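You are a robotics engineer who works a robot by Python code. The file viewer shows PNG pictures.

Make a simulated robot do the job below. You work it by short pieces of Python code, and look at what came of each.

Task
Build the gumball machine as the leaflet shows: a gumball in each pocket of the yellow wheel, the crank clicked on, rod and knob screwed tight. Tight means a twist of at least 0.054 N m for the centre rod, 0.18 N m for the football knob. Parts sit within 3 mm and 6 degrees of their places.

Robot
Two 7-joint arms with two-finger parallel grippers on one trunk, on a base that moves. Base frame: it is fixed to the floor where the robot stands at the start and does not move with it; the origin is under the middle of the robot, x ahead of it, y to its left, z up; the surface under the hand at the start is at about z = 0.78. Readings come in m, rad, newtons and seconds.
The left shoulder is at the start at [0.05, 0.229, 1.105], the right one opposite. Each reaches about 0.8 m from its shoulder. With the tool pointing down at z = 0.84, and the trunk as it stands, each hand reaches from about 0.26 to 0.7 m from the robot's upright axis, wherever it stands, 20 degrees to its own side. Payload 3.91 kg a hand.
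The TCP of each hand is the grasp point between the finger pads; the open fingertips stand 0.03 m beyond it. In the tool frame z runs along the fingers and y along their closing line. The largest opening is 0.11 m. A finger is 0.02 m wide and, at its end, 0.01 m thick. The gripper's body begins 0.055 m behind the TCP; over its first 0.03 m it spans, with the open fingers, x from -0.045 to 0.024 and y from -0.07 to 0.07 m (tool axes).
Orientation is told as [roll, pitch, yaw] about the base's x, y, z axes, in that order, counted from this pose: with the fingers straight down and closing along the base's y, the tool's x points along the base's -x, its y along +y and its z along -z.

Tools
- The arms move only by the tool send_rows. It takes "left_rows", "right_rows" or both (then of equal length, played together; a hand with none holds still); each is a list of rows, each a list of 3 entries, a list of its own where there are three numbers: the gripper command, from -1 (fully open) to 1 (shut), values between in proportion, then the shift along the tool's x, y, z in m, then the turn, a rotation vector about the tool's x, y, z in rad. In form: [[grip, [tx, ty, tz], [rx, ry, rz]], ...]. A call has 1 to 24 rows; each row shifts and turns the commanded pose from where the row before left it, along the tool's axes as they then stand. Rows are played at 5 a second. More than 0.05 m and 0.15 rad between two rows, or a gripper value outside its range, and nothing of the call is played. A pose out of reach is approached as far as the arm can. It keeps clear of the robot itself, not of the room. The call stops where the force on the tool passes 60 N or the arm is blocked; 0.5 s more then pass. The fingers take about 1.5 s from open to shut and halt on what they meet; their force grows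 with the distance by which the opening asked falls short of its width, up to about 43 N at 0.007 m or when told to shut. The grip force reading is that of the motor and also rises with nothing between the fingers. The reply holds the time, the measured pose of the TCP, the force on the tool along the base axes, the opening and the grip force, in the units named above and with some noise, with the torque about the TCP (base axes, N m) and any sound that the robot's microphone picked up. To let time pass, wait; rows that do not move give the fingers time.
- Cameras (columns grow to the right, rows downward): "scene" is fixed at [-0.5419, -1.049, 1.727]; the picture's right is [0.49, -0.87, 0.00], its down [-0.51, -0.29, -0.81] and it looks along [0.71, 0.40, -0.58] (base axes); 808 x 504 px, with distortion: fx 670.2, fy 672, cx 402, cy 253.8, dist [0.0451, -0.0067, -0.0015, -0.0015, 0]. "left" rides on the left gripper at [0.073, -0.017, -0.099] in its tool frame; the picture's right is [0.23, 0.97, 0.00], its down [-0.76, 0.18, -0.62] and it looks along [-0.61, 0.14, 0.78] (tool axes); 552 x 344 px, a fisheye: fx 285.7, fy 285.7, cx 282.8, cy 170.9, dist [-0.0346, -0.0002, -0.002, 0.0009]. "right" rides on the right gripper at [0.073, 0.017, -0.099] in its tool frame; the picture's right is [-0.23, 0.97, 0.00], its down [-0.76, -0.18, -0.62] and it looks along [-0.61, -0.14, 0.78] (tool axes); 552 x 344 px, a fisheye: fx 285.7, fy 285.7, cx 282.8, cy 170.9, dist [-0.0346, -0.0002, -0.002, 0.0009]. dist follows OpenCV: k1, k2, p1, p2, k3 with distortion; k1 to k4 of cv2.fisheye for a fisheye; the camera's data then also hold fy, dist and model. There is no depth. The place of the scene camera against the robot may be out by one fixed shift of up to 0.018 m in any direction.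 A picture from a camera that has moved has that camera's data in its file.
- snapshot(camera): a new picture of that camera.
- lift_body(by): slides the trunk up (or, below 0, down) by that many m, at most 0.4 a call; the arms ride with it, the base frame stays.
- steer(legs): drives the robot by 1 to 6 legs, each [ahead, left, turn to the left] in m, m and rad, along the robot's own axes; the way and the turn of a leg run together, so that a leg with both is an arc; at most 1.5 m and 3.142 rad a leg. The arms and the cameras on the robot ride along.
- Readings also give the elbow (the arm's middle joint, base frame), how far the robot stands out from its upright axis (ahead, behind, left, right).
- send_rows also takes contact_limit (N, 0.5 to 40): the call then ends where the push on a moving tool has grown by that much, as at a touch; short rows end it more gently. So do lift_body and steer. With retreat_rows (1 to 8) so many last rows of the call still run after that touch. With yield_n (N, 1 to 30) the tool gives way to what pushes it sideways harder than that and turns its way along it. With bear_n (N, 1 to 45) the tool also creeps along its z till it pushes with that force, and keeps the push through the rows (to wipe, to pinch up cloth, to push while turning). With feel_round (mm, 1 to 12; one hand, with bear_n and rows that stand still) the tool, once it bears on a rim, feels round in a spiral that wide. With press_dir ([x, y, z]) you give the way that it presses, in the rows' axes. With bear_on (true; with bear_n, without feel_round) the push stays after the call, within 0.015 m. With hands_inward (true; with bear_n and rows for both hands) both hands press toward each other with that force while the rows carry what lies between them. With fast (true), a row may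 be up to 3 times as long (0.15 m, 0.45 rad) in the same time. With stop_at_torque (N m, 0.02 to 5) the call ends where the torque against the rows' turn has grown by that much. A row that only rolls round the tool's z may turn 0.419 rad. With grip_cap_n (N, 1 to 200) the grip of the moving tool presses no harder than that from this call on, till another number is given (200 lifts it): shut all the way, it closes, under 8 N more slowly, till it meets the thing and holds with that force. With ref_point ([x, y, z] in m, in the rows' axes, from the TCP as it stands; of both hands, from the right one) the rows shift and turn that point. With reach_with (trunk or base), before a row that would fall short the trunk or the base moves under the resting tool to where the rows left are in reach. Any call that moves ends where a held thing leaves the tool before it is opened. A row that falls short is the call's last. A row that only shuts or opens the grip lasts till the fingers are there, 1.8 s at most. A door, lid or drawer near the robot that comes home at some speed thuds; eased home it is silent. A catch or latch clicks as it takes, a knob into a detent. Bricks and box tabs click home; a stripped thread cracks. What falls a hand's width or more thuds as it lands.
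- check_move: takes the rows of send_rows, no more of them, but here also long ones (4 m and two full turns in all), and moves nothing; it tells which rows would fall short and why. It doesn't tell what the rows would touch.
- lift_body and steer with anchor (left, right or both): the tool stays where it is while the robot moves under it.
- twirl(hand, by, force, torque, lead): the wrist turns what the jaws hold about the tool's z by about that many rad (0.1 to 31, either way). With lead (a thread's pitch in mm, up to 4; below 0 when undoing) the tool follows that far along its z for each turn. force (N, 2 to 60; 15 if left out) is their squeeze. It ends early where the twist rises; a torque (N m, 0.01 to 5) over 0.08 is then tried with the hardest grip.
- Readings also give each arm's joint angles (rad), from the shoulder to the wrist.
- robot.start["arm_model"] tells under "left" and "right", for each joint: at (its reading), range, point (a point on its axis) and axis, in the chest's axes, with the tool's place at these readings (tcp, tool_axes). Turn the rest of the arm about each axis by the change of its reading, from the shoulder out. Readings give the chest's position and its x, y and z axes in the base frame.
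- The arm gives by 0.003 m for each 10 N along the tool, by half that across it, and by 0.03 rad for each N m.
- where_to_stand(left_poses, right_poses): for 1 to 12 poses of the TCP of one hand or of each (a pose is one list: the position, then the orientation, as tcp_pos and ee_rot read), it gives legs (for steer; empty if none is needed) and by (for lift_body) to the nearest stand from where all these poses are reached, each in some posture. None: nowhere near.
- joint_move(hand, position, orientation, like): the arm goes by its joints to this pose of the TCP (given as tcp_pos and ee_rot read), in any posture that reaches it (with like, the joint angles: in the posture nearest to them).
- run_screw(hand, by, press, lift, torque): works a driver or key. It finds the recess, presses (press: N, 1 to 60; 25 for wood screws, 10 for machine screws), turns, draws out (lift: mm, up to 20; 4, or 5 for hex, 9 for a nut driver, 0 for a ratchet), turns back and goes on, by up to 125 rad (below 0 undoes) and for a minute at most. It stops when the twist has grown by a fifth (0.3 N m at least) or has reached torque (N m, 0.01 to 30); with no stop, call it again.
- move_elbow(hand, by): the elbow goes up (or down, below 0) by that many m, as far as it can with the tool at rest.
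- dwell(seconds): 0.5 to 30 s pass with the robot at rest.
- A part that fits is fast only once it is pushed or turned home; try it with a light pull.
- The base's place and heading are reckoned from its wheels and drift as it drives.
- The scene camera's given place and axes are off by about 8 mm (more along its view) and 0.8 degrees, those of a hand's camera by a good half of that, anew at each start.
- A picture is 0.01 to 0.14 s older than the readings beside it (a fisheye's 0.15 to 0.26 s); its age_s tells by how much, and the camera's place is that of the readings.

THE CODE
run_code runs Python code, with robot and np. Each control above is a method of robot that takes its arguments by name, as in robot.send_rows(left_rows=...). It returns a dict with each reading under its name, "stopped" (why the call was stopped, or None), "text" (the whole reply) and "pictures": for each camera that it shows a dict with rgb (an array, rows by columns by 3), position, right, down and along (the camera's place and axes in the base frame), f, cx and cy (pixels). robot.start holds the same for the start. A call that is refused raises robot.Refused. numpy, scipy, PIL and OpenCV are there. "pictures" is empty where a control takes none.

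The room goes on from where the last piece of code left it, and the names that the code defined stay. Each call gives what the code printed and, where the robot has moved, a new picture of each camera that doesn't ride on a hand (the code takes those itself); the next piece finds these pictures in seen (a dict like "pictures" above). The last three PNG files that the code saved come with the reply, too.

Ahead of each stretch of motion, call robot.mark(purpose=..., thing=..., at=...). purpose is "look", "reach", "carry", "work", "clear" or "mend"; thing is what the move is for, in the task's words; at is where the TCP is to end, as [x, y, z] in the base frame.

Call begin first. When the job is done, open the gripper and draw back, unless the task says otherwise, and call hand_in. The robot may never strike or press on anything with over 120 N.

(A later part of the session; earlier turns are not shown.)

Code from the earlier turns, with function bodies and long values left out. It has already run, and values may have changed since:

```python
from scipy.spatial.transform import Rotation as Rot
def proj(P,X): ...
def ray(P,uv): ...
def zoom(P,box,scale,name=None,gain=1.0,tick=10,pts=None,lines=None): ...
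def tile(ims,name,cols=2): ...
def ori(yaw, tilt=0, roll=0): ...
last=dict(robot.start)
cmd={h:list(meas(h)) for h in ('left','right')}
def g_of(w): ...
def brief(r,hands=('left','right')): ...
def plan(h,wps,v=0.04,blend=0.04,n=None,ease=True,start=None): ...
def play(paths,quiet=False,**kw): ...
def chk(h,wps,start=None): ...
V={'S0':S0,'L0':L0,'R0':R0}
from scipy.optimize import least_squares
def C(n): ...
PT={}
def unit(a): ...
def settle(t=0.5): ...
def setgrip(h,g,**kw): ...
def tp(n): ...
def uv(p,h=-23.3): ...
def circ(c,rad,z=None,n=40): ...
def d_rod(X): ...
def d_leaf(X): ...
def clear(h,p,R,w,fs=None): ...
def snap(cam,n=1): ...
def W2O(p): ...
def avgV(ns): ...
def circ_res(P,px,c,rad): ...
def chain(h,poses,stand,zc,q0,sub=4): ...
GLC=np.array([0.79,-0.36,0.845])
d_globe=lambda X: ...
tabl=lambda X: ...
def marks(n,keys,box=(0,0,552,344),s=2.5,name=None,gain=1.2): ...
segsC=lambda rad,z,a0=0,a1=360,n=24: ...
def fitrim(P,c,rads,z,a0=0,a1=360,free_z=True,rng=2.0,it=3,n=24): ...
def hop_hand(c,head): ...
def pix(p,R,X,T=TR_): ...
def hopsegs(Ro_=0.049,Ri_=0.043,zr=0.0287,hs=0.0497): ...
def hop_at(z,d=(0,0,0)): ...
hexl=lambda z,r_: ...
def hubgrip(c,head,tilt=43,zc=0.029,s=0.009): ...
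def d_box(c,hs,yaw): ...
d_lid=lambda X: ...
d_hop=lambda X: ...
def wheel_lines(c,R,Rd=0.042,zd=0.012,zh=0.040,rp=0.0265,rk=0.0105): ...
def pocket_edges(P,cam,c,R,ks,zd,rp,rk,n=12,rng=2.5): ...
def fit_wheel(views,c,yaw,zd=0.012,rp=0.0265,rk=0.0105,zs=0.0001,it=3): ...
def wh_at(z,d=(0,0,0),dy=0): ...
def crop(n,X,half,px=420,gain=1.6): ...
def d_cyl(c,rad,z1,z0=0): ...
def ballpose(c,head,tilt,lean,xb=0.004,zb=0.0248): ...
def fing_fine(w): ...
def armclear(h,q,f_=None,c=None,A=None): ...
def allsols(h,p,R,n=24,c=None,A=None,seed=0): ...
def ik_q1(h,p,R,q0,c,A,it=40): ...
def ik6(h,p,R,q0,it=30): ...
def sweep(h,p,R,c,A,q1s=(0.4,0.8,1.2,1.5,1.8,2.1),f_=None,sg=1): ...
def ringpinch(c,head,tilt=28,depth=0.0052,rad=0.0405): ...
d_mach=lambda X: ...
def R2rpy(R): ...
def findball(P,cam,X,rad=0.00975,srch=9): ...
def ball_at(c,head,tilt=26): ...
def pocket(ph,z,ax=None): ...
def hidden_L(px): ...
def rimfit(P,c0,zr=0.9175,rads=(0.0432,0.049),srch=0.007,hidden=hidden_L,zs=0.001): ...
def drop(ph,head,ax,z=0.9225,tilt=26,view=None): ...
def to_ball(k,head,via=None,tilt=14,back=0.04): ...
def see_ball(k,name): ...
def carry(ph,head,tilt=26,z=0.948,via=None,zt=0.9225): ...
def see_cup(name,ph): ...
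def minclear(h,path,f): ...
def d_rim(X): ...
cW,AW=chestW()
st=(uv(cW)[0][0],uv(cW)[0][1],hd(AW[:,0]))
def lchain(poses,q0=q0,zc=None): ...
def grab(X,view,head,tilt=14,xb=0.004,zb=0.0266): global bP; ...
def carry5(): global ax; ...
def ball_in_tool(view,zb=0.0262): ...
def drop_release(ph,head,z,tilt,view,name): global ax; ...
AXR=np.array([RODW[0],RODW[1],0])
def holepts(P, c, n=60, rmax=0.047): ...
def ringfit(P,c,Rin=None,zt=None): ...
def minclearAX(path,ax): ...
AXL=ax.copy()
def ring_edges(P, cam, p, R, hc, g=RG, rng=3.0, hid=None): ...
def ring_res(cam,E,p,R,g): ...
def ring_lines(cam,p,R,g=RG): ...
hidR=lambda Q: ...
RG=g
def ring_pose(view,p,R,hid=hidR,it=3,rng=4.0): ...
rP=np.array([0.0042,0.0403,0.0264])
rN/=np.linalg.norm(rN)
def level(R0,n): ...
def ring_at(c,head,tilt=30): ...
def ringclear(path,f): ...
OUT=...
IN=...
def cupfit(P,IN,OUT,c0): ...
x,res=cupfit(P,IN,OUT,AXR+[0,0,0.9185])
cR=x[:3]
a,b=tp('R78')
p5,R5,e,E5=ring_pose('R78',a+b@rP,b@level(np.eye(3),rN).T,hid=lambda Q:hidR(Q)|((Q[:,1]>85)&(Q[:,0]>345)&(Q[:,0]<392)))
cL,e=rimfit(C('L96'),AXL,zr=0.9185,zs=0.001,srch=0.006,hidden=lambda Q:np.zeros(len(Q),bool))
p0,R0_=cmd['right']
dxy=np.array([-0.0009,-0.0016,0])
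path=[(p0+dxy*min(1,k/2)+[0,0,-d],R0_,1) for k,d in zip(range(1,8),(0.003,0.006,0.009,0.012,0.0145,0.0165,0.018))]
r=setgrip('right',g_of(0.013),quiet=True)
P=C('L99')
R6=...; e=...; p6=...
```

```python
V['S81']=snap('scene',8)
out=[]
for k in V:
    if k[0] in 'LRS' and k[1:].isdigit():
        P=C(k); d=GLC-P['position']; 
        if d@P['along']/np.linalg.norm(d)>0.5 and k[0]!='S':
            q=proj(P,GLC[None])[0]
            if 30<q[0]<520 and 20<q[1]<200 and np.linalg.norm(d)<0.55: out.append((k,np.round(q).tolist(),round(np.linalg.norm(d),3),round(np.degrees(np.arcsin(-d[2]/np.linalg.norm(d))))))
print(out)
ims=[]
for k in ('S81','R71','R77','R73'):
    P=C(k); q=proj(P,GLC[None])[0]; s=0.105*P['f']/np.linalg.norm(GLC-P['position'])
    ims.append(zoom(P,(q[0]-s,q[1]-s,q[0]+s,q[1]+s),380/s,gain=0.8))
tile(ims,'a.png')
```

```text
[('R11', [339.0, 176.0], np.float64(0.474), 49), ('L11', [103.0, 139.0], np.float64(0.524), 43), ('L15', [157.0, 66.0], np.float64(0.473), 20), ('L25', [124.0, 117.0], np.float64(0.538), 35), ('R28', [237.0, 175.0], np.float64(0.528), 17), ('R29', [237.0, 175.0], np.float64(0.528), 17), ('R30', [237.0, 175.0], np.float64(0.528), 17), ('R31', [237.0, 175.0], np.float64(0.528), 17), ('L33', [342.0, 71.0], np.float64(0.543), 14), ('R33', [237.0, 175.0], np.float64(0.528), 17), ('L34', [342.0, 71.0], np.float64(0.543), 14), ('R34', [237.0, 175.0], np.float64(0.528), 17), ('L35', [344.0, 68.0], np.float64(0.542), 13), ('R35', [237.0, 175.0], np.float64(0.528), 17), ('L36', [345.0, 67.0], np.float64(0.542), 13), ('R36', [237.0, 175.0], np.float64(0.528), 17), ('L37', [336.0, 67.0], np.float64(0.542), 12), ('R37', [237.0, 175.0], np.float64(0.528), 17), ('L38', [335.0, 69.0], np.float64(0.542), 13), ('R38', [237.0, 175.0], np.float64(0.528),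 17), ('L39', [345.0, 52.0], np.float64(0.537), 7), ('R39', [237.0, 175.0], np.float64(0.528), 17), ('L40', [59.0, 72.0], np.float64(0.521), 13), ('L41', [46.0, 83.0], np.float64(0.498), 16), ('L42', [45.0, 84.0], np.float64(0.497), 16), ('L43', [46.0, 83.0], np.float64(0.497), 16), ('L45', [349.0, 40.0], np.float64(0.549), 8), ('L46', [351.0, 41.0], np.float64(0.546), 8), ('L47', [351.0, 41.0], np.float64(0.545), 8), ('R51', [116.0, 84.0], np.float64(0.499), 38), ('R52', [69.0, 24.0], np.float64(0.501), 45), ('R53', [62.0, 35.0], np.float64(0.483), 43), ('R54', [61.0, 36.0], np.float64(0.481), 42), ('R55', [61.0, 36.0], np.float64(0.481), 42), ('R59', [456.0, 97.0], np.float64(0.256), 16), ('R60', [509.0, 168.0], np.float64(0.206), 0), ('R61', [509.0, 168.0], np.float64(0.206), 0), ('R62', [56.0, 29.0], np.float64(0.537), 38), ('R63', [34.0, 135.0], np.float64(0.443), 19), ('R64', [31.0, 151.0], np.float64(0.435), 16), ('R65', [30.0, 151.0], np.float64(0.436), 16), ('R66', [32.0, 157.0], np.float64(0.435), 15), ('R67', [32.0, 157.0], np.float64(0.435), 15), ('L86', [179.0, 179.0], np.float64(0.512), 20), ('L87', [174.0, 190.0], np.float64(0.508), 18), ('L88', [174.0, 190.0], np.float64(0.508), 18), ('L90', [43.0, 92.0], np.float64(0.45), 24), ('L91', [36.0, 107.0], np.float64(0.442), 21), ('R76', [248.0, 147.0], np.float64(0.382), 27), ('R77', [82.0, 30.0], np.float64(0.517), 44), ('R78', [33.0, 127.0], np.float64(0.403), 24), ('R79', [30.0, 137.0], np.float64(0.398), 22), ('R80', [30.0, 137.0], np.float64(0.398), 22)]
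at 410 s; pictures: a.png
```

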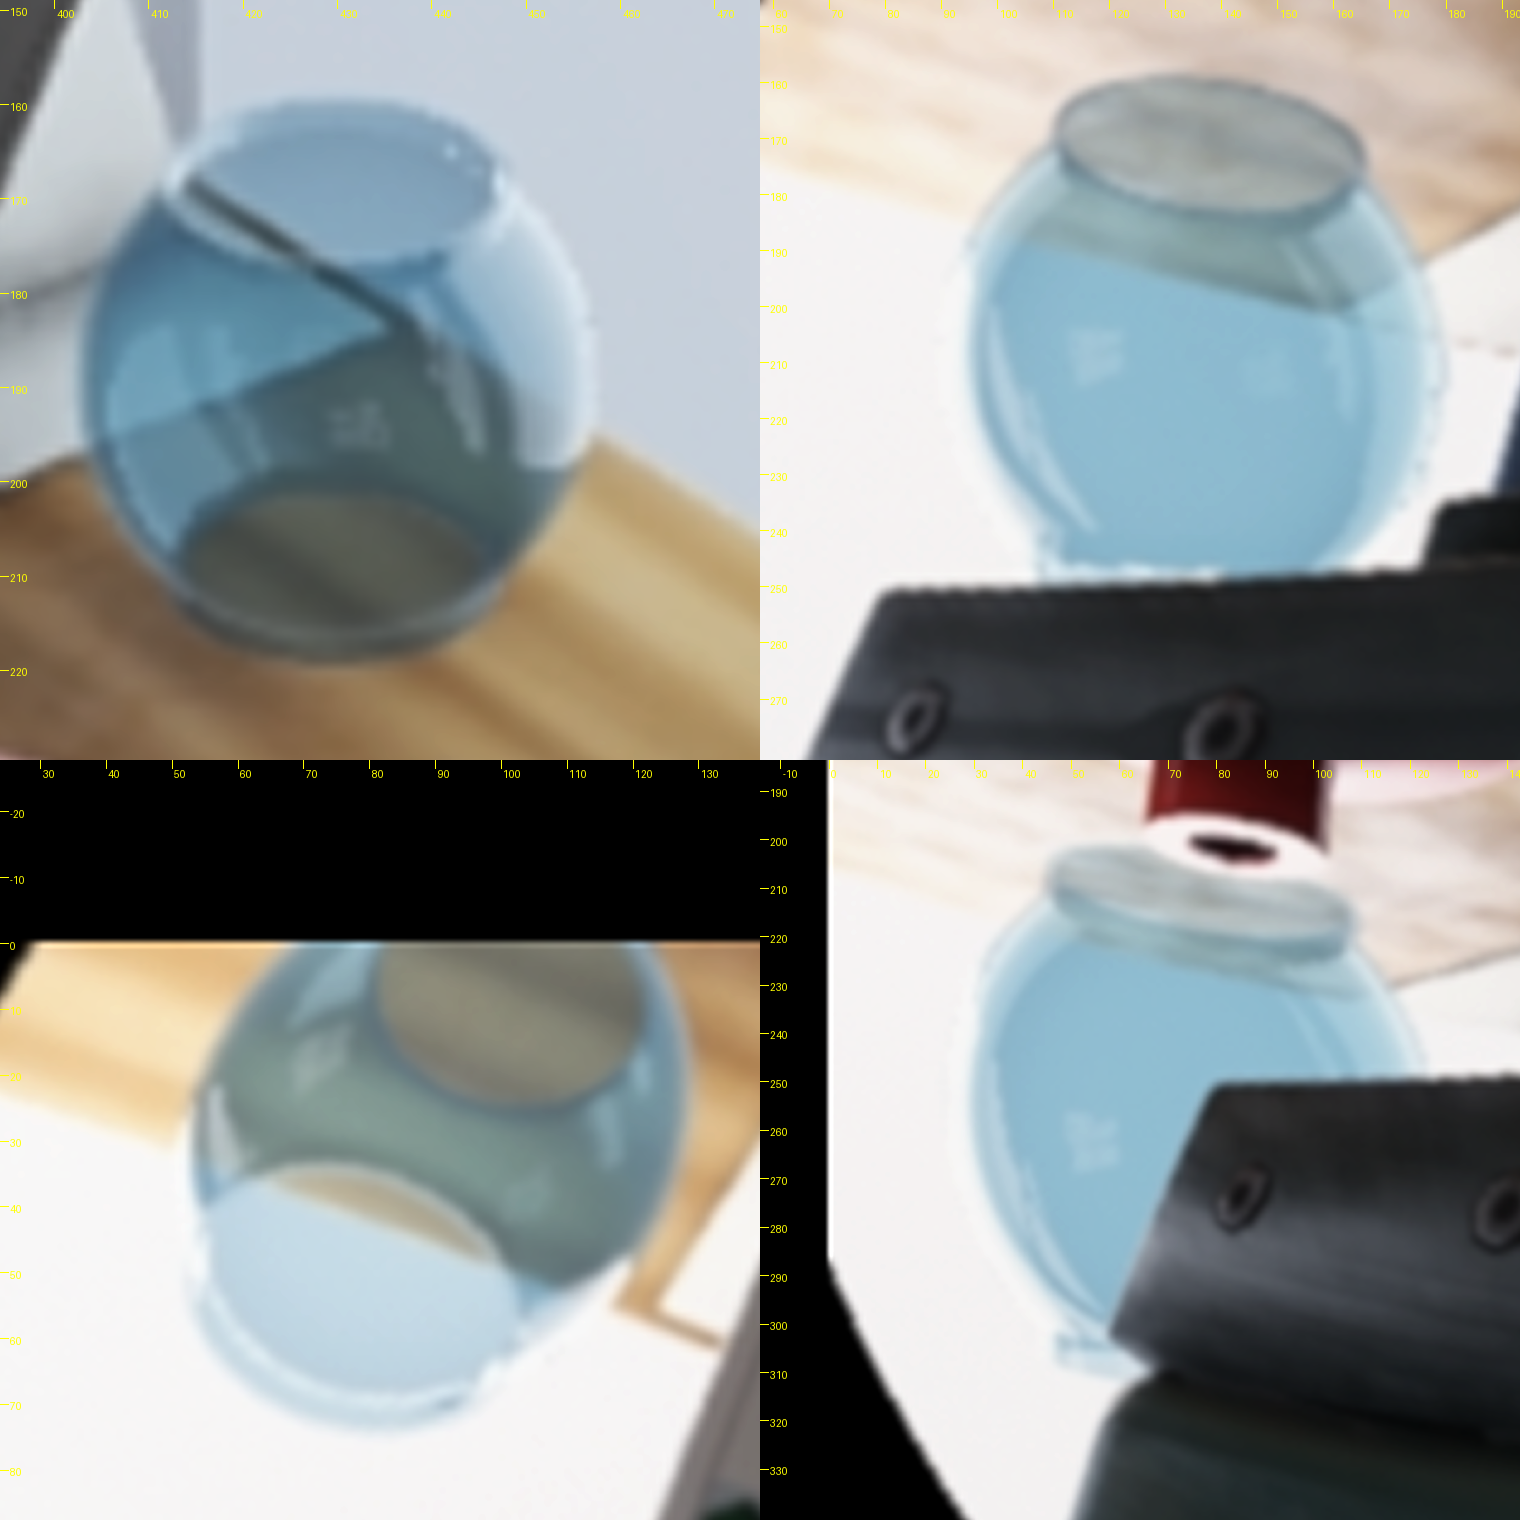

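```python
def globe_lines(P,c,g):
    # c: bottom centre
    L=[proj(P,circ(c,g['rc'],z=c[2]+z,n=60)) for z in (0,g['hc'],g['H']-g['hc'],g['H'])]
    m=c+[0,0,g['H']/2]; d=m-P['position']; D=np.linalg.norm(d); d/=D; e1=np.cross(d,[0,0,1]); e1/=np.linalg.norm(e1); e2=np.cross(d,e1)
    al=np.arcsin(g['R']/D); t=np.linspace(0,2*np.pi,80)[:,None]
    L.append(proj(P,P['position']+np.cos(al)*d+np.sin(al)*(np.cos(t)*e1+np.sin(t)*e2))); return L
GG=dict(rc=0.045,hc=0.008,H=0.125,R=0.069); GB=np.array([0.79,-0.36,0.78])
ims=[]
for k in ('R59','R60','L15','R11','L87','L91'):
    P=C(k); q=proj(P,GLC[None])[0]; s=0.10*P['f']/np.linalg.norm(GLC-P['position'])
    ims.append(zoom(P,(q[0]-s,q[1]-s,q[0]+s,q[1]+s),320/s,gain=0.8,lines=globe_lines(P,GB,GG),tick=20))
tile(ims,'a.png',cols=3)
```

```text
at 410 s; pictures: a.png
```

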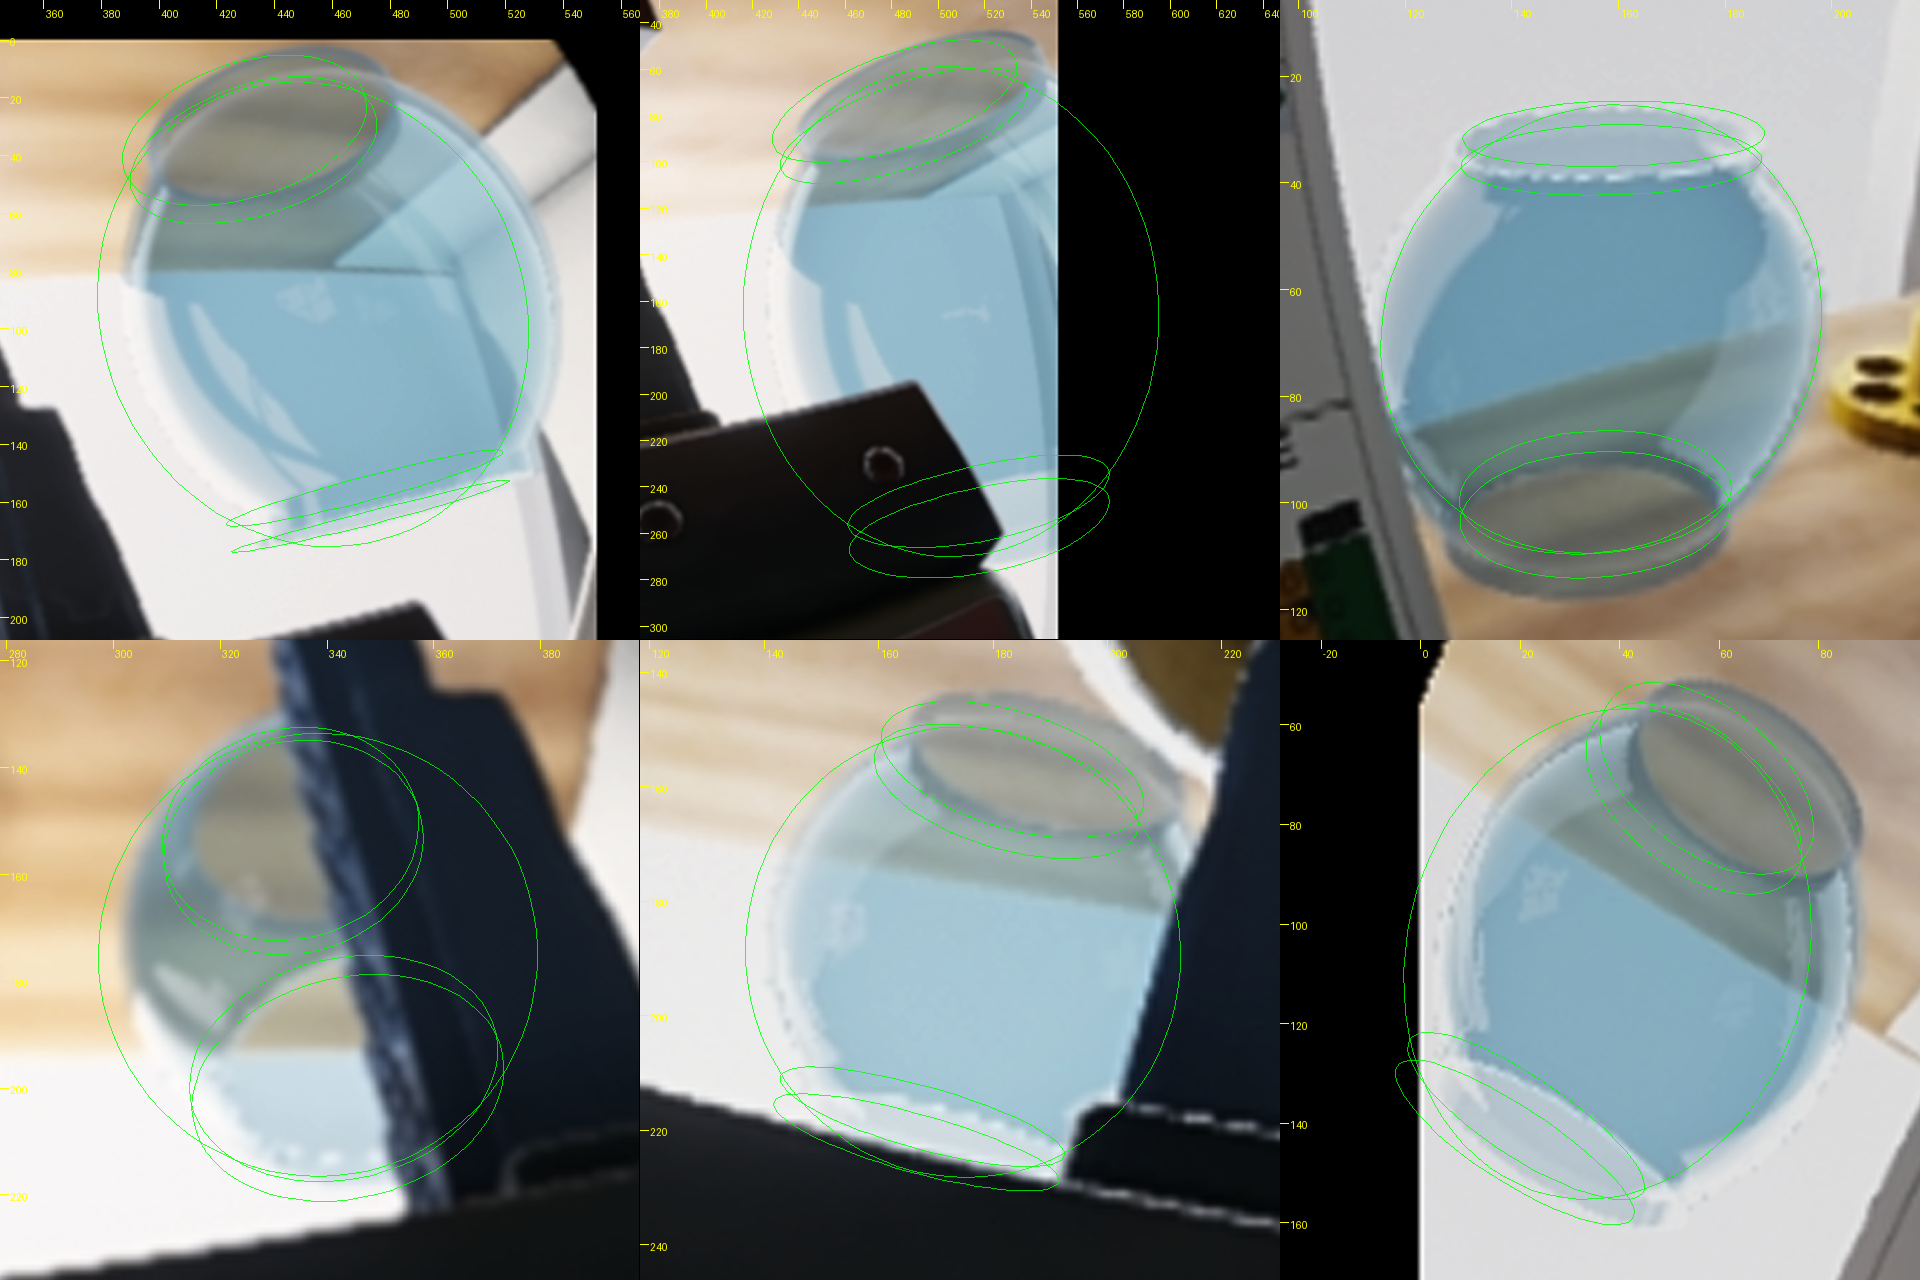

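```python
def sph_res(P,Q,m,R):
    d=m-P['position']; D=np.linalg.norm(d); v=ray(P,np.array(Q,float)); v=v/np.linalg.norm(v,axis=1)[:,None]
    return (np.arccos(v@d/D)-np.arcsin(R/D))*P['f']
def cres(P,Q,c,rad):
    t=np.linspace(0,2*np.pi,721); cur=proj(P,c+np.c_[rad*np.cos(t),rad*np.sin(t),0*t]); Q=np.array(Q,float)
    d=np.linalg.norm(Q[:,None]-cur[None,:-1],axis=2); i=d.argmin(1); tg=cur[i+1]-cur[i]; tg/=np.linalg.norm(tg,axis=1)[:,None]; dd=Q-cur[i]
    return dd[:,0]*tg[:,1]-dd[:,1]*tg[:,0]
OB={'R59':dict(s=[(387.5,80),(389,62),(391,110),(538.5,95),(532,66),(515,40),(495,22),(533,125)],b=[(397,38),(410,20),(430,8),(455,2),(475,7),(481,17)],t=[(527.5,151),(480,163)]),
    'R71':dict(s=[(94,200),(95,187),(103,175),(180,212),(176,192),(176,230),(100,235)],b=[(109.5,167),(120,160.5),(135,158.6),(153,163),(165,172)],t=[]),
    'L91':dict(s=[(3.5,100),(10,75),(25,62),(89.5,100),(84,122),(68,142)],b=[(46,54),(55,51),(70,55.5),(84,68),(88.5,80)],t=[(47,160.5),(30,155),(12,142)]),
    'L87':dict(s=[(143,190),(145,172),(156,158)],b=[(166,147),(177,143.5),(197,147),(211,156)],t=[]),
    'R77':dict(s=[(53,28),(58,11),(128,22),(126,8),(122,44)],b=[],t=[(53,56),(60,66),(72,72.3),(85,73.5),(97,69)])}
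def f(x):
    out=[]
    for i,(k,o) in enumerate(OB.items()):
        P=C(k); c=np.r_[x[:2],0.78]+x[5+3*i:8+3*i]
        out+=[sph_res(P,o['s'],c+[0,0,x[3]/2],x[4])]
        if o['b']: out+=[cres(P,o['b'],c,x[2])]
        if o['t']: out+=[cres(P,o['t'],c+[0,0,x[3]],x[2])]
    return np.r_[np.concatenate(out)/0.5,x[5:]/0.002]
s=least_squares(f,np.r_[0.787,-0.349,0.046,0.125,0.069,np.zeros(15)],x_scale=0.001,loss='soft_l1'); x=s.x; print(np.round(x[:5],4),np.round(x[5:]*1000,1),np.round(np.median(abs(s.fun)),2))
GB=np.r_[x[:2],0.78]; GG=dict(rc=x[2],hc=x[3]/2-np.sqrt(x[4]**2-x[2]**2),H=x[3],R=x[4]); print(GG,uv(GB))
ims=[]
for k in ('R59','R71','L15','R77','L87','L91'):
    P=C(k); q=proj(P,(GB+[0,0,0.06])[None])[0]; s=0.10*P['f']/np.linalg.norm(GLC-P['position'])
    ims.append(zoom(P,(q[0]-s,q[1]-s,q[0]+s,q[1]+s),320/s,gain=0.8,lines=globe_lines(P,GB,GG),tick=20))
tile(ims,'a.png',cols=3)
```

```text
[ 0.7899 -0.3461  0.0466  0.1223  0.0707] [ 0.1 -3.8  0.5  0.2  0.6 -2.9 -3.   0.7 -2.3  1.1  0.7 -1.1  0.4 -0.2  0.7] 0.8
{'rc': np.float64(0.04658540257486513), 'hc': np.float64(0.00799060729474621), 'H': np.float64(0.12231925437821929), 'R': np.float64(0.07069048316138082)} [[ 0.8623 -0.0054  0.78  ]]
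at 410 s; pictures: a.png
```

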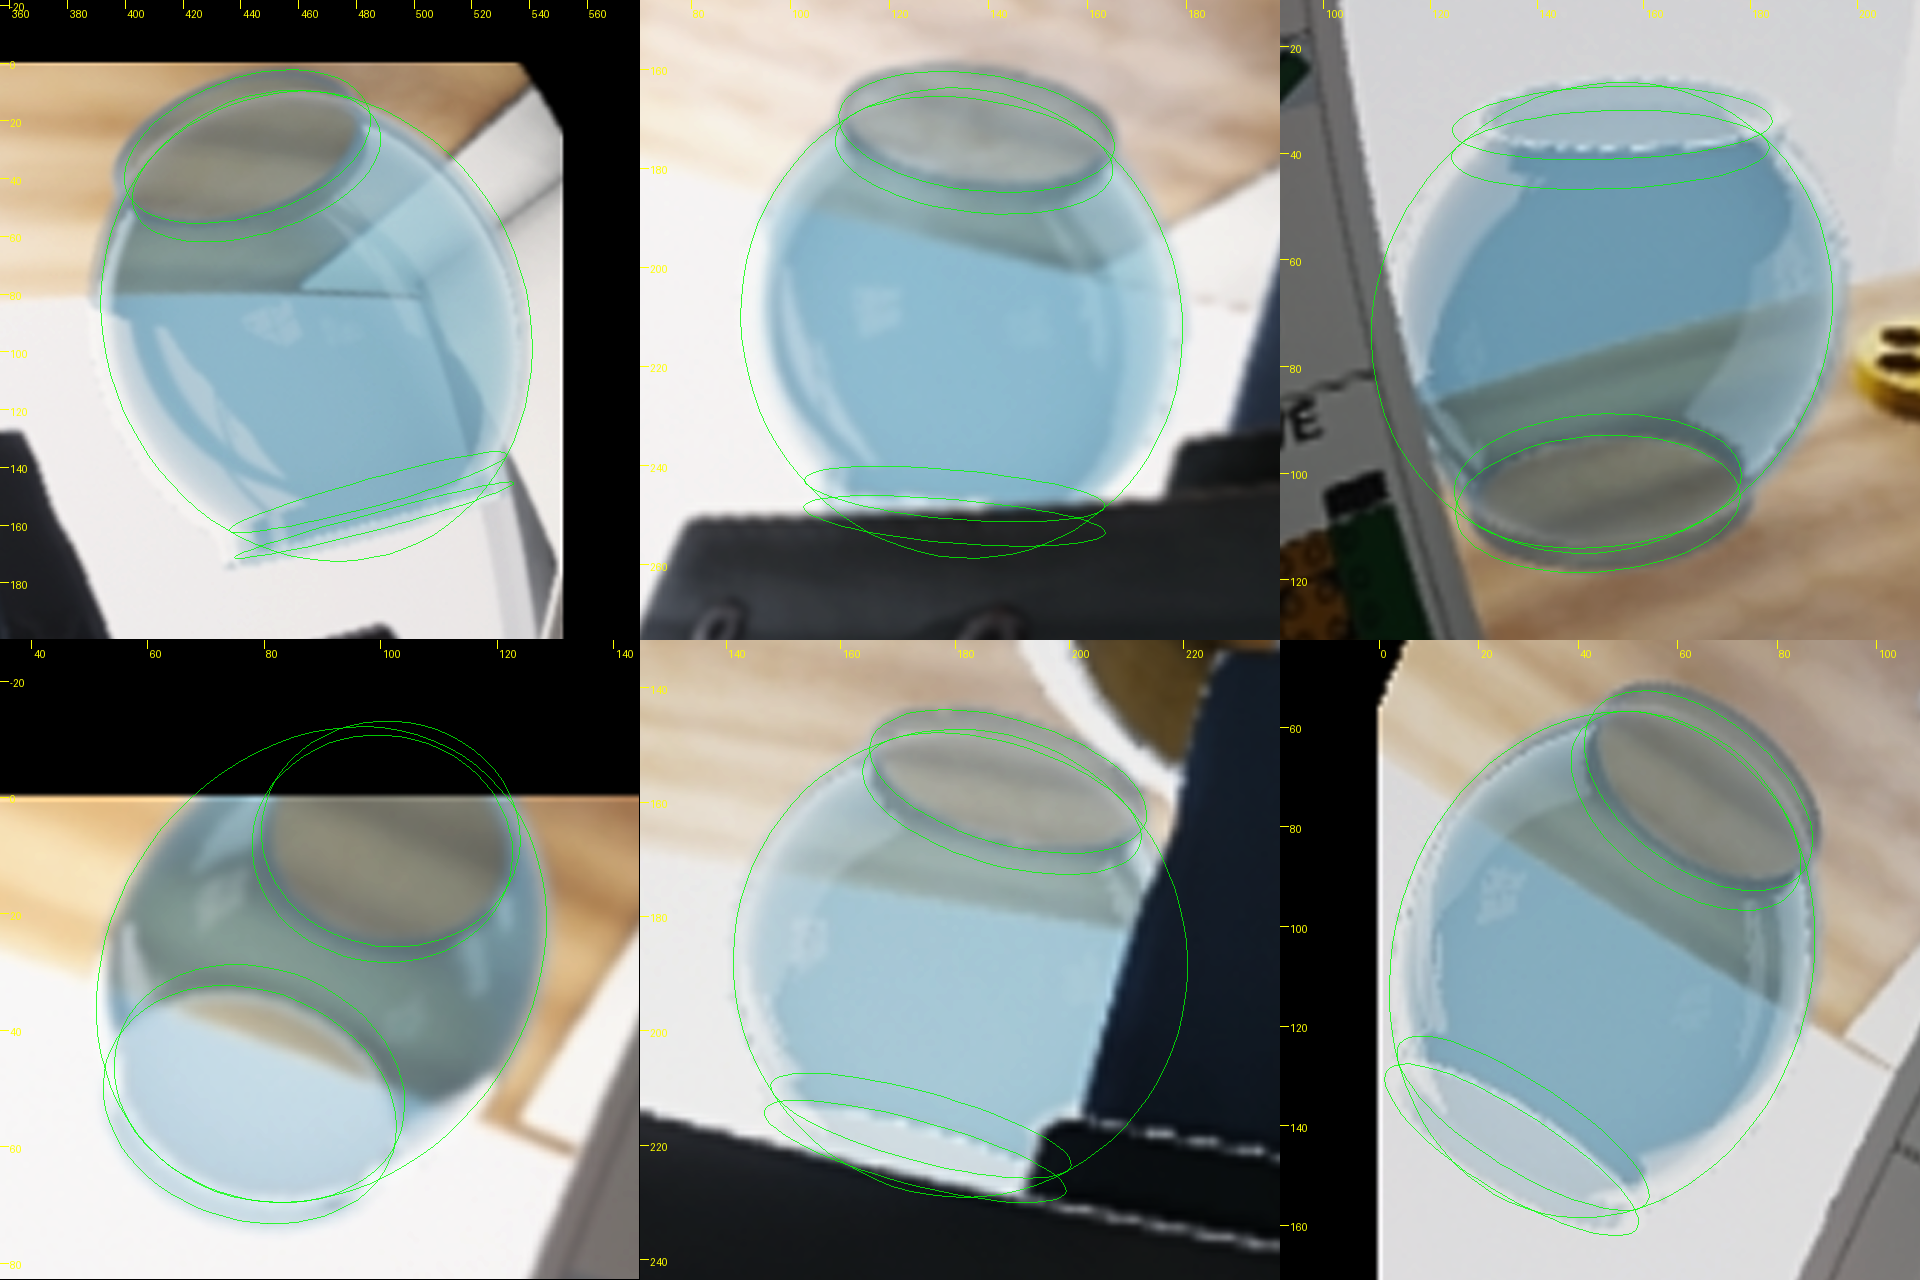

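```python
GLC=GB+[0,0,0.061]; d_globe=lambda X: np.linalg.norm(X-GLC,axis=1)-0.072
def globegrip(top,head,tilt,depth=0.0068,back=0.0045):
    R=ori(head,tilt,0); corner=np.array(top)-back*unit(head)-[0,0,depth]
    return corner-R@[0.010,0,0.030],R
GT=GB+[0,0,0.1223]
p0,R0_=cmd['right']; qr=np.array(last['right_joint angles'])
for head,tilt in ((5,15),(5,20),(5,24),(15,24),(0,28)):
    pg,Rg=globegrip(GT,head,tilt)
    wr=[(p0-0.04*R0_[:,2]+[0,0,0.01],R0_),(np.array([0.63,-0.27,1.0]),ori(20,26,0)),(pg-0.04*Rg[:,2]+[0,0,0.015],Rg),(pg,Rg),(pg+[-0.01,0,0.06],Rg),globegrip(AXR+[0.06,-0.1,1.245],head+10,tilt),globegrip(AXR+[0,0,1.245],head+15,tilt),globegrip(AXR+[0,0,1.043],head+15,tilt)]
    print(head,tilt); chk('right',wr)
    print('   ',[(round(o[0][3],2),round(o[1],1),round(o[2],2)) for o in chain('right',wr,st,cW[2],qr)])
    clear('right',pg,Rg,0.11,{'leaf':d_leaf})
```

```text
5 15
every row is in reach
    [(np.float64(2.06), np.float64(0.0), np.float64(0.46)), (np.float64(1.9), np.float64(0.0), np.float64(0.61)), (np.float64(0.96), np.float64(0.0), np.float64(0.3)), (np.float64(0.8), np.float64(0.0), np.float64(0.23)), (np.float64(0.97), np.float64(0.0), np.float64(0.3)), (np.float64(1.48), np.float64(0.0), np.float64(0.39)), (np.float64(1.5), np.float64(0.0), np.float64(0.45)), (np.float64(1.77), np.float64(0.0), np.float64(0.52))]
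 | leaf: body 63 block 71 cam 140 fing 33 wrist 96
5 20
every row is in reach
    [(np.float64(2.06), np.float64(0.0), np.float64(0.46)), (np.float64(1.9), np.float64(0.0), np.float64(0.61)), (np.float64(1.12), np.float64(0.0), np.float64(0.42)), (np.float64(0.95), np.float64(0.0), np.float64(0.34)), (np.float64(1.1), np.float64(0.0), np.float64(0.4)), (np.float64(1.57), np.float64(0.0), np.float64(0.45)), (np.float64(1.59), np.float64(0.0), np.float64(0.5)), (np.float64(1.85), np.float64(0.0), np.float64(0.54))]
 | leaf: body 70 block 77 cam 148 fing 33 wrist 106
5 24
every row is in reach
    [(np.float64(2.06), np.float64(0.0), np.float64(0.46)), (np.float64(1.9), np.float64(0.0), np.float64(0.61)), (np.float64(1.22), np.float64(0.0), np.float64(0.51)), (np.float64(1.05), np.float64(0.0), np.float64(0.44)), (np.float64(1.19), np.float64(0.0), np.float64(0.48)), (np.float64(1.65), np.float64(0.0), np.float64(0.5)), (np.float64(1.66), np.float64(0.0), np.float64(0.54)), (np.float64(1.91), np.float64(0.0), np.float64(0.55))]
 | leaf: body 76 block 82 cam 155 fing 34 wrist 114
15 24
every row is in reach
    [(np.float64(2.06), np.float64(0.0), np.float64(0.46)), (np.float64(1.9), np.float64(0.0), np.float64(0.61)), (np.float64(1.2), np.float64(0.0), np.float64(0.25)), (np.float64(1.03), np.float64(0.0), np.float64(0.18)), (np.float64(1.18), np.float64(0.0), np.float64(0.23)), (np.float64(1.65), np.float64(0.0), np.float64(0.53)), (np.float64(1.67), np.float64(0.0), np.float64(0.57)), (np.float64(1.92), np.float64(0.0), np.float64(0.59))]
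 | leaf: body 85 block 84 cam 162 fing 39 wrist 118
0 28
every row is in reach
    [(np.float64(2.06), np.float64(0.0), np.float64(0.46)), (np.float64(1.9), np.float64(0.0), np.float64(0.61)), (np.float64(1.32), np.float64(0.0), np.float64(0.72)), (np.float64(1.14), np.float64(0.0), np.float64(0.66)), (np.float64(1.28), np.float64(0.0), np.float64(0.68)), (np.float64(1.71), np.float64(0.0), np.float64(0.51)), (np.float64(1.72), np.float64(0.0), np.float64(0.55)), (np.float64(1.95), np.float64(0.0), np.float64(0.53))]
 | leaf: body 77 block 87 cam 154 fing 33 wrist 119
at 410 s; pictures: scene
```

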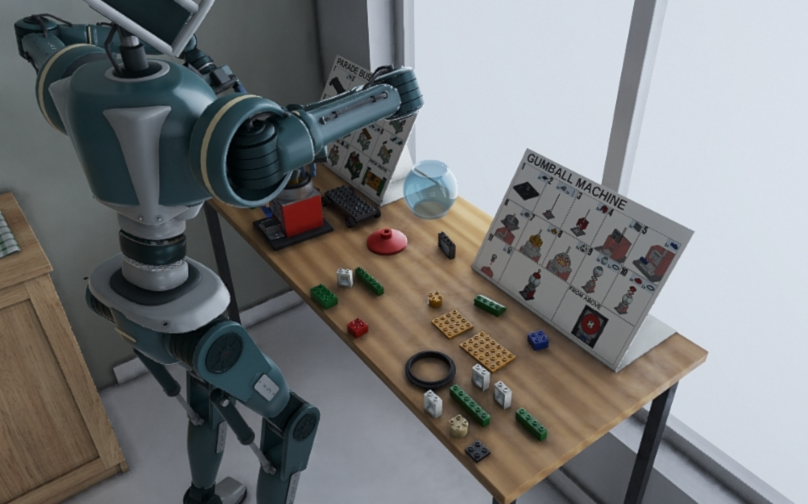

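```python
HG,TG=2,15
pg,Rg=globegrip(GT,HG,TG)
cmd['right'][0]=tp('R80')[0]; p0,R0_=cmd['right']
wr=[(p0-0.03*R0_[:,2]+[0,0,0.008],R0_,g_of(0.014)),(np.array([0.61,-0.24,1.0]),ori(24,26,0),g_of(0.045)),(pg-0.045*Rg[:,2]+[-0.035,0,0.02],Rg,-1),(pg-0.028*Rg[:,2]+[0,0,0.004],Rg,-1)]
pb=plan('right',wr,v=0.04,blend=0.03); print(len(pb),minclear('right',pb,d_rod),minclear('right',pb,d_leaf),minclear('right',pb,d_globe))
robot.mark(purpose='reach',thing='globe',at=W2O(pg))
r=play({'right':pb},quiet=True); settle(); brief(last,['right'])
V['R82']=snap('right',8); P=C('R82')
zoom(P,(140,0,420,190),5,'a.png',gain=0.8,lines=globe_lines(P,GB,GG))
zoom(P,(140,0,420,190),5,'b.png',gain=0.7)
```

```text
11 [ 11.  27.  48.  82. 117. 148. 175. 208. 230. 238. 242.] [240. 233. 208. 190. 171. 154. 133. 105.  73.  50.  40.] [240. 222. 188. 157. 125.  96.  76.  66.  57.  39.  30.]
t=412.8 stop=None
 right p=[ 0.7769 -0.3593  0.9582] rpy=[  0.  -14.8   0.7] F=[0.5, 0.4, -0.1] T=[-0.02, 0.02, -0.01] open=0.1090 gf=0.0 q=[ 1.58  0.33 -1.95  0.92 -1.46  1.05 -2.66]
at 413 s; pictures: scene, a.png, b.png
```

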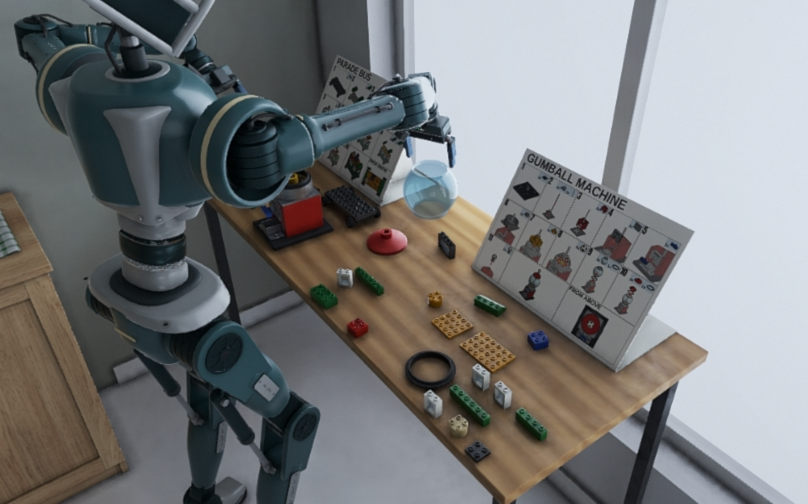

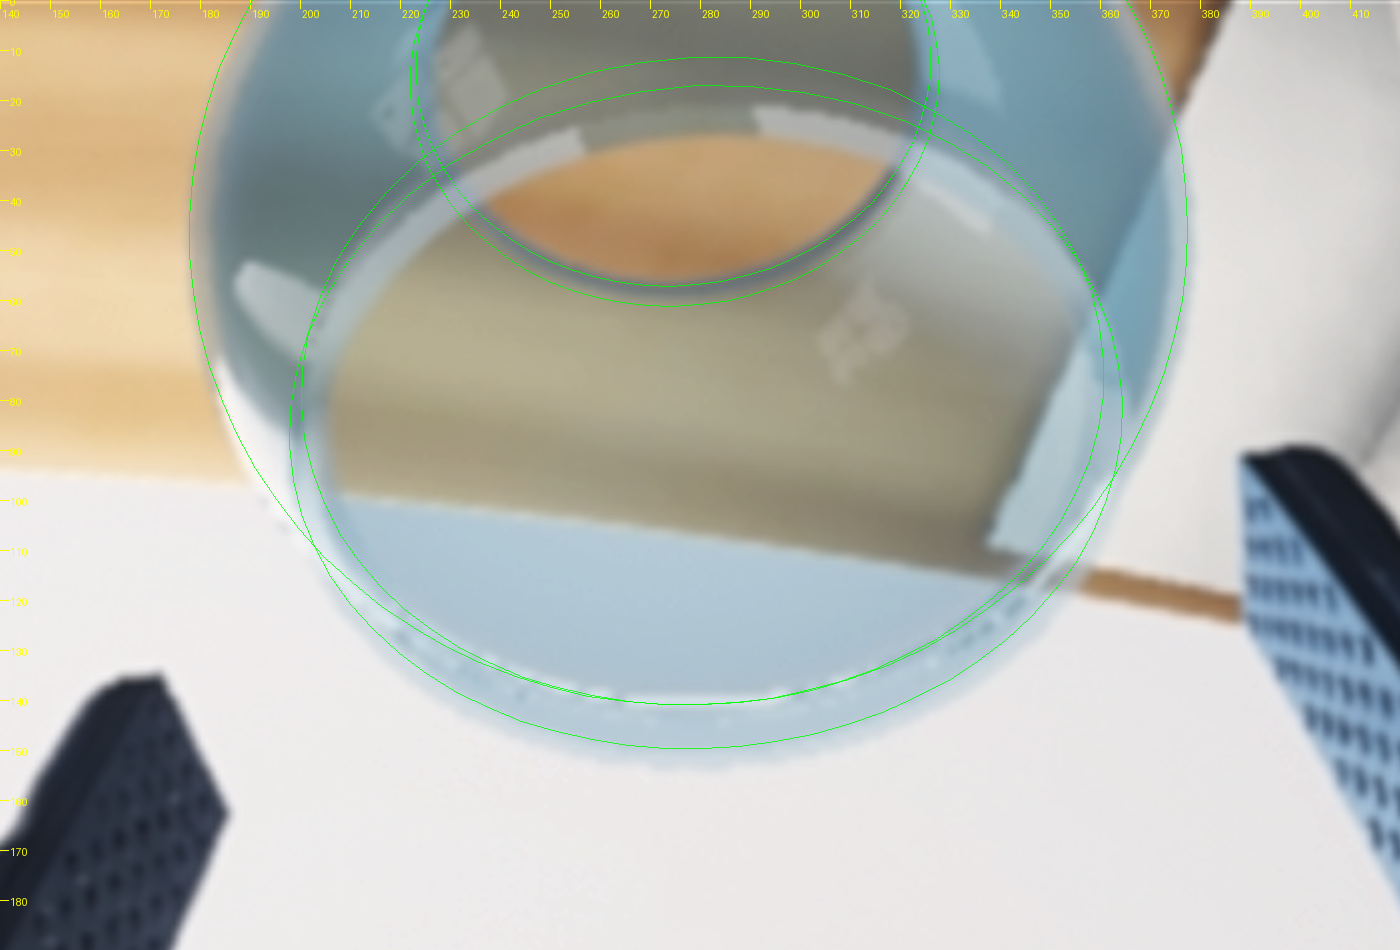

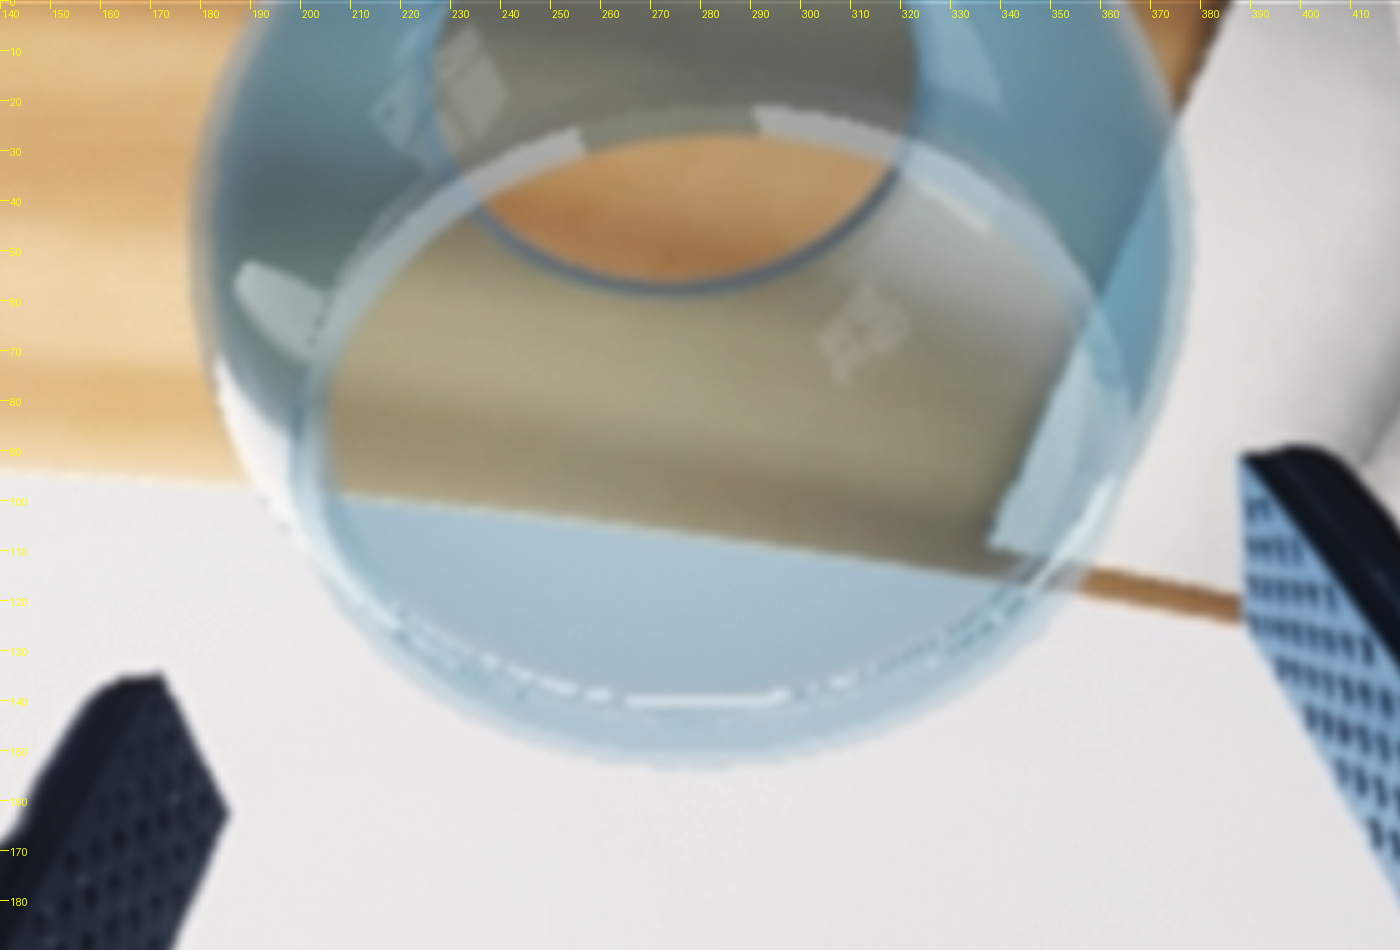

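```python
TO=[(214,126),(235,143),(258,151.5),(280,154),(300,152),(325,143),(345,129),(358,113),(197.5,92),(366,85),(256,25.5),(291,21),(320,25.5),(228,37.5),(206,62),(345,41)]
TI=[(236,40.5),(257,30.5),(285,26.7),(318,32),(206,78),(218,55)]
BI=[(240,44),(256,53.5),(274,56),(295,53),(315,38),(323.5,18),(226.5,15)]
SP=[(177.5,45),(182,17),(190.5,0),(182.5,74),(379,45),(375,22),(366,0),(375,72),(196,104)]
def f(x):
    c=np.r_[x[:2],0.78]; H=x[2]
    return np.r_[cres(P,TO,c+[0,0,H],x[3]),cres(P,TI,c+[0,0,H],x[4]),cres(P,BI,c,x[4]),sph_res(P,SP,c+[0,0,H/2],x[5])]
s=least_squares(f,[0.79,-0.346,0.1223,0.0466,0.0435,0.0707],x_scale=0.001,loss='soft_l1',f_scale=0.5); x=s.x; print(np.round(x,4),np.round(s.fun,1))
GB=np.r_[x[:2],0.78]; GG=dict(rc=x[3],hc=x[2]/2-np.sqrt(x[5]**2-x[3]**2),H=x[2],R=x[5],ri=x[4]); print(GG); GT=GB+[0,0,x[2]]
zoom(P,(140,0,420,190),5,'a.png',gain=0.8,lines=globe_lines(P,GB,GG)+[proj(P,circ(GT,x[4],n=60)),proj(P,circ(GB,x[4],n=60))])
```

```text
[ 0.7916 -0.346   0.1236  0.0471  0.0439  0.0715] [ 1.8  0.6 -0.2 -0.7 -0.8 -0.2  0.3  0.3 -0.5  0.1  0.9  0.4 -1.1 -0.4  0.2 -0.3  0.5 -0.1  0.3 -0.3  0.4 -0.1 -0.  -0.2  0.4 -0.6 -0.2 -0.2 -0.3  0.1  1.1
  0.8 -1.3 -0.1 -0.3  0.3 -0.9 -0. ]
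{'rc': np.float64(0.04706004384799665), 'hc': np.float64(0.008025914913013028), 'H': np.float64(0.12360254510146096), 'R': np.float64(0.07145933680100722), 'ri': np.float64(0.04386288172941788)}
at 413 s; pictures: a.png
```

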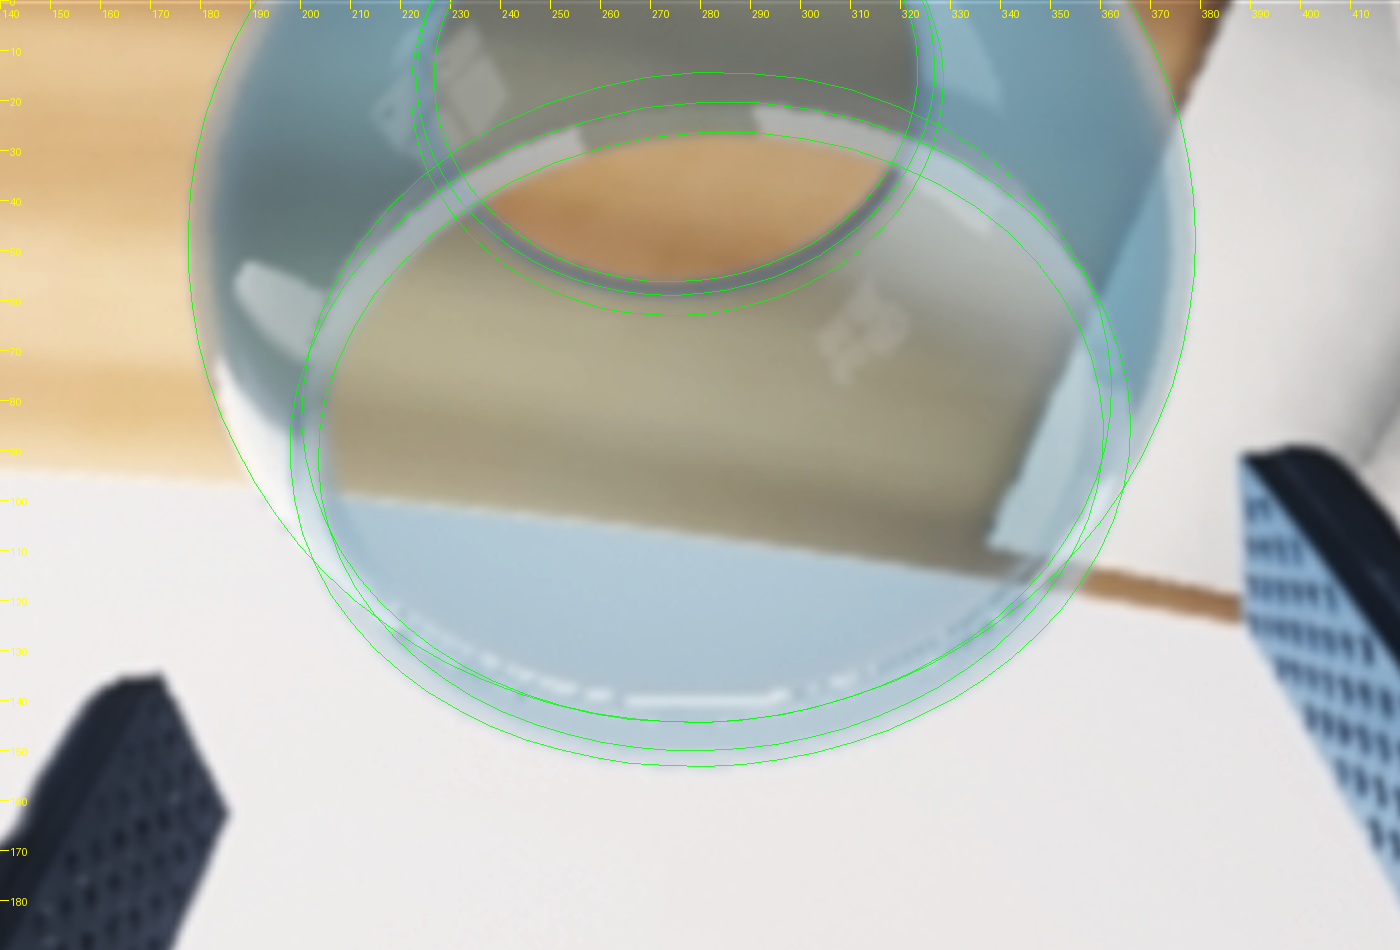

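```python
GLC=GB+[0,0,0.062]
pg,Rg=globegrip(GT,HG,TG,depth=0.0066,back=0.006)
a,b=tp('R82'); cmd['right'][0]=a; e0=a-pg; print(np.round(e0*1000,1),np.round(np.degrees(Rot.from_matrix(b@Rg.T).as_rotvec()),2))
pb=[(pg+e0*[s_**1.5,s_**1.5,s_],Rg,g_of(0.106)) for s_ in (0.68,0.32,0.1,0)]
r=play({'right':pb},quiet=True); brief(r,['right'])
V['R83']=snap('right',6); a,b=tp('R83'); print('err',np.round((a-pg)*1000,1))
if np.abs(a-pg).max()<0.0025:
    r=setgrip('right',1,grip_cap_n=25,quiet=True); brief(r,['right'])
V['R84']=snap('right',8); P=C('R84')
zoom(P,(130,0,430,200),5,'a.png',gain=0.8,lines=globe_lines(P,GB,GG)+[proj(P,circ(GT,GG['ri'],n=60)),proj(P,circ(GB,GG['ri'],n=60))])
```

```text
[-6.7 -3.  29.5] [ 0.07  0.11 -0.19]
t=413.8 stop=None
 right p=[ 0.7844 -0.355   0.9292] rpy=[  0.1 -14.8   0.7] F=[-0.4, -0.6, 0.1] T=[-0.02, -0.02, -0.02] open=0.1063 gf=0.1 q=[ 1.51  0.27 -1.94  0.8  -1.45  1.02 -2.71]
err [-2.1  2.9 -0.1]
at 414 s; pictures: scene, a.png
```

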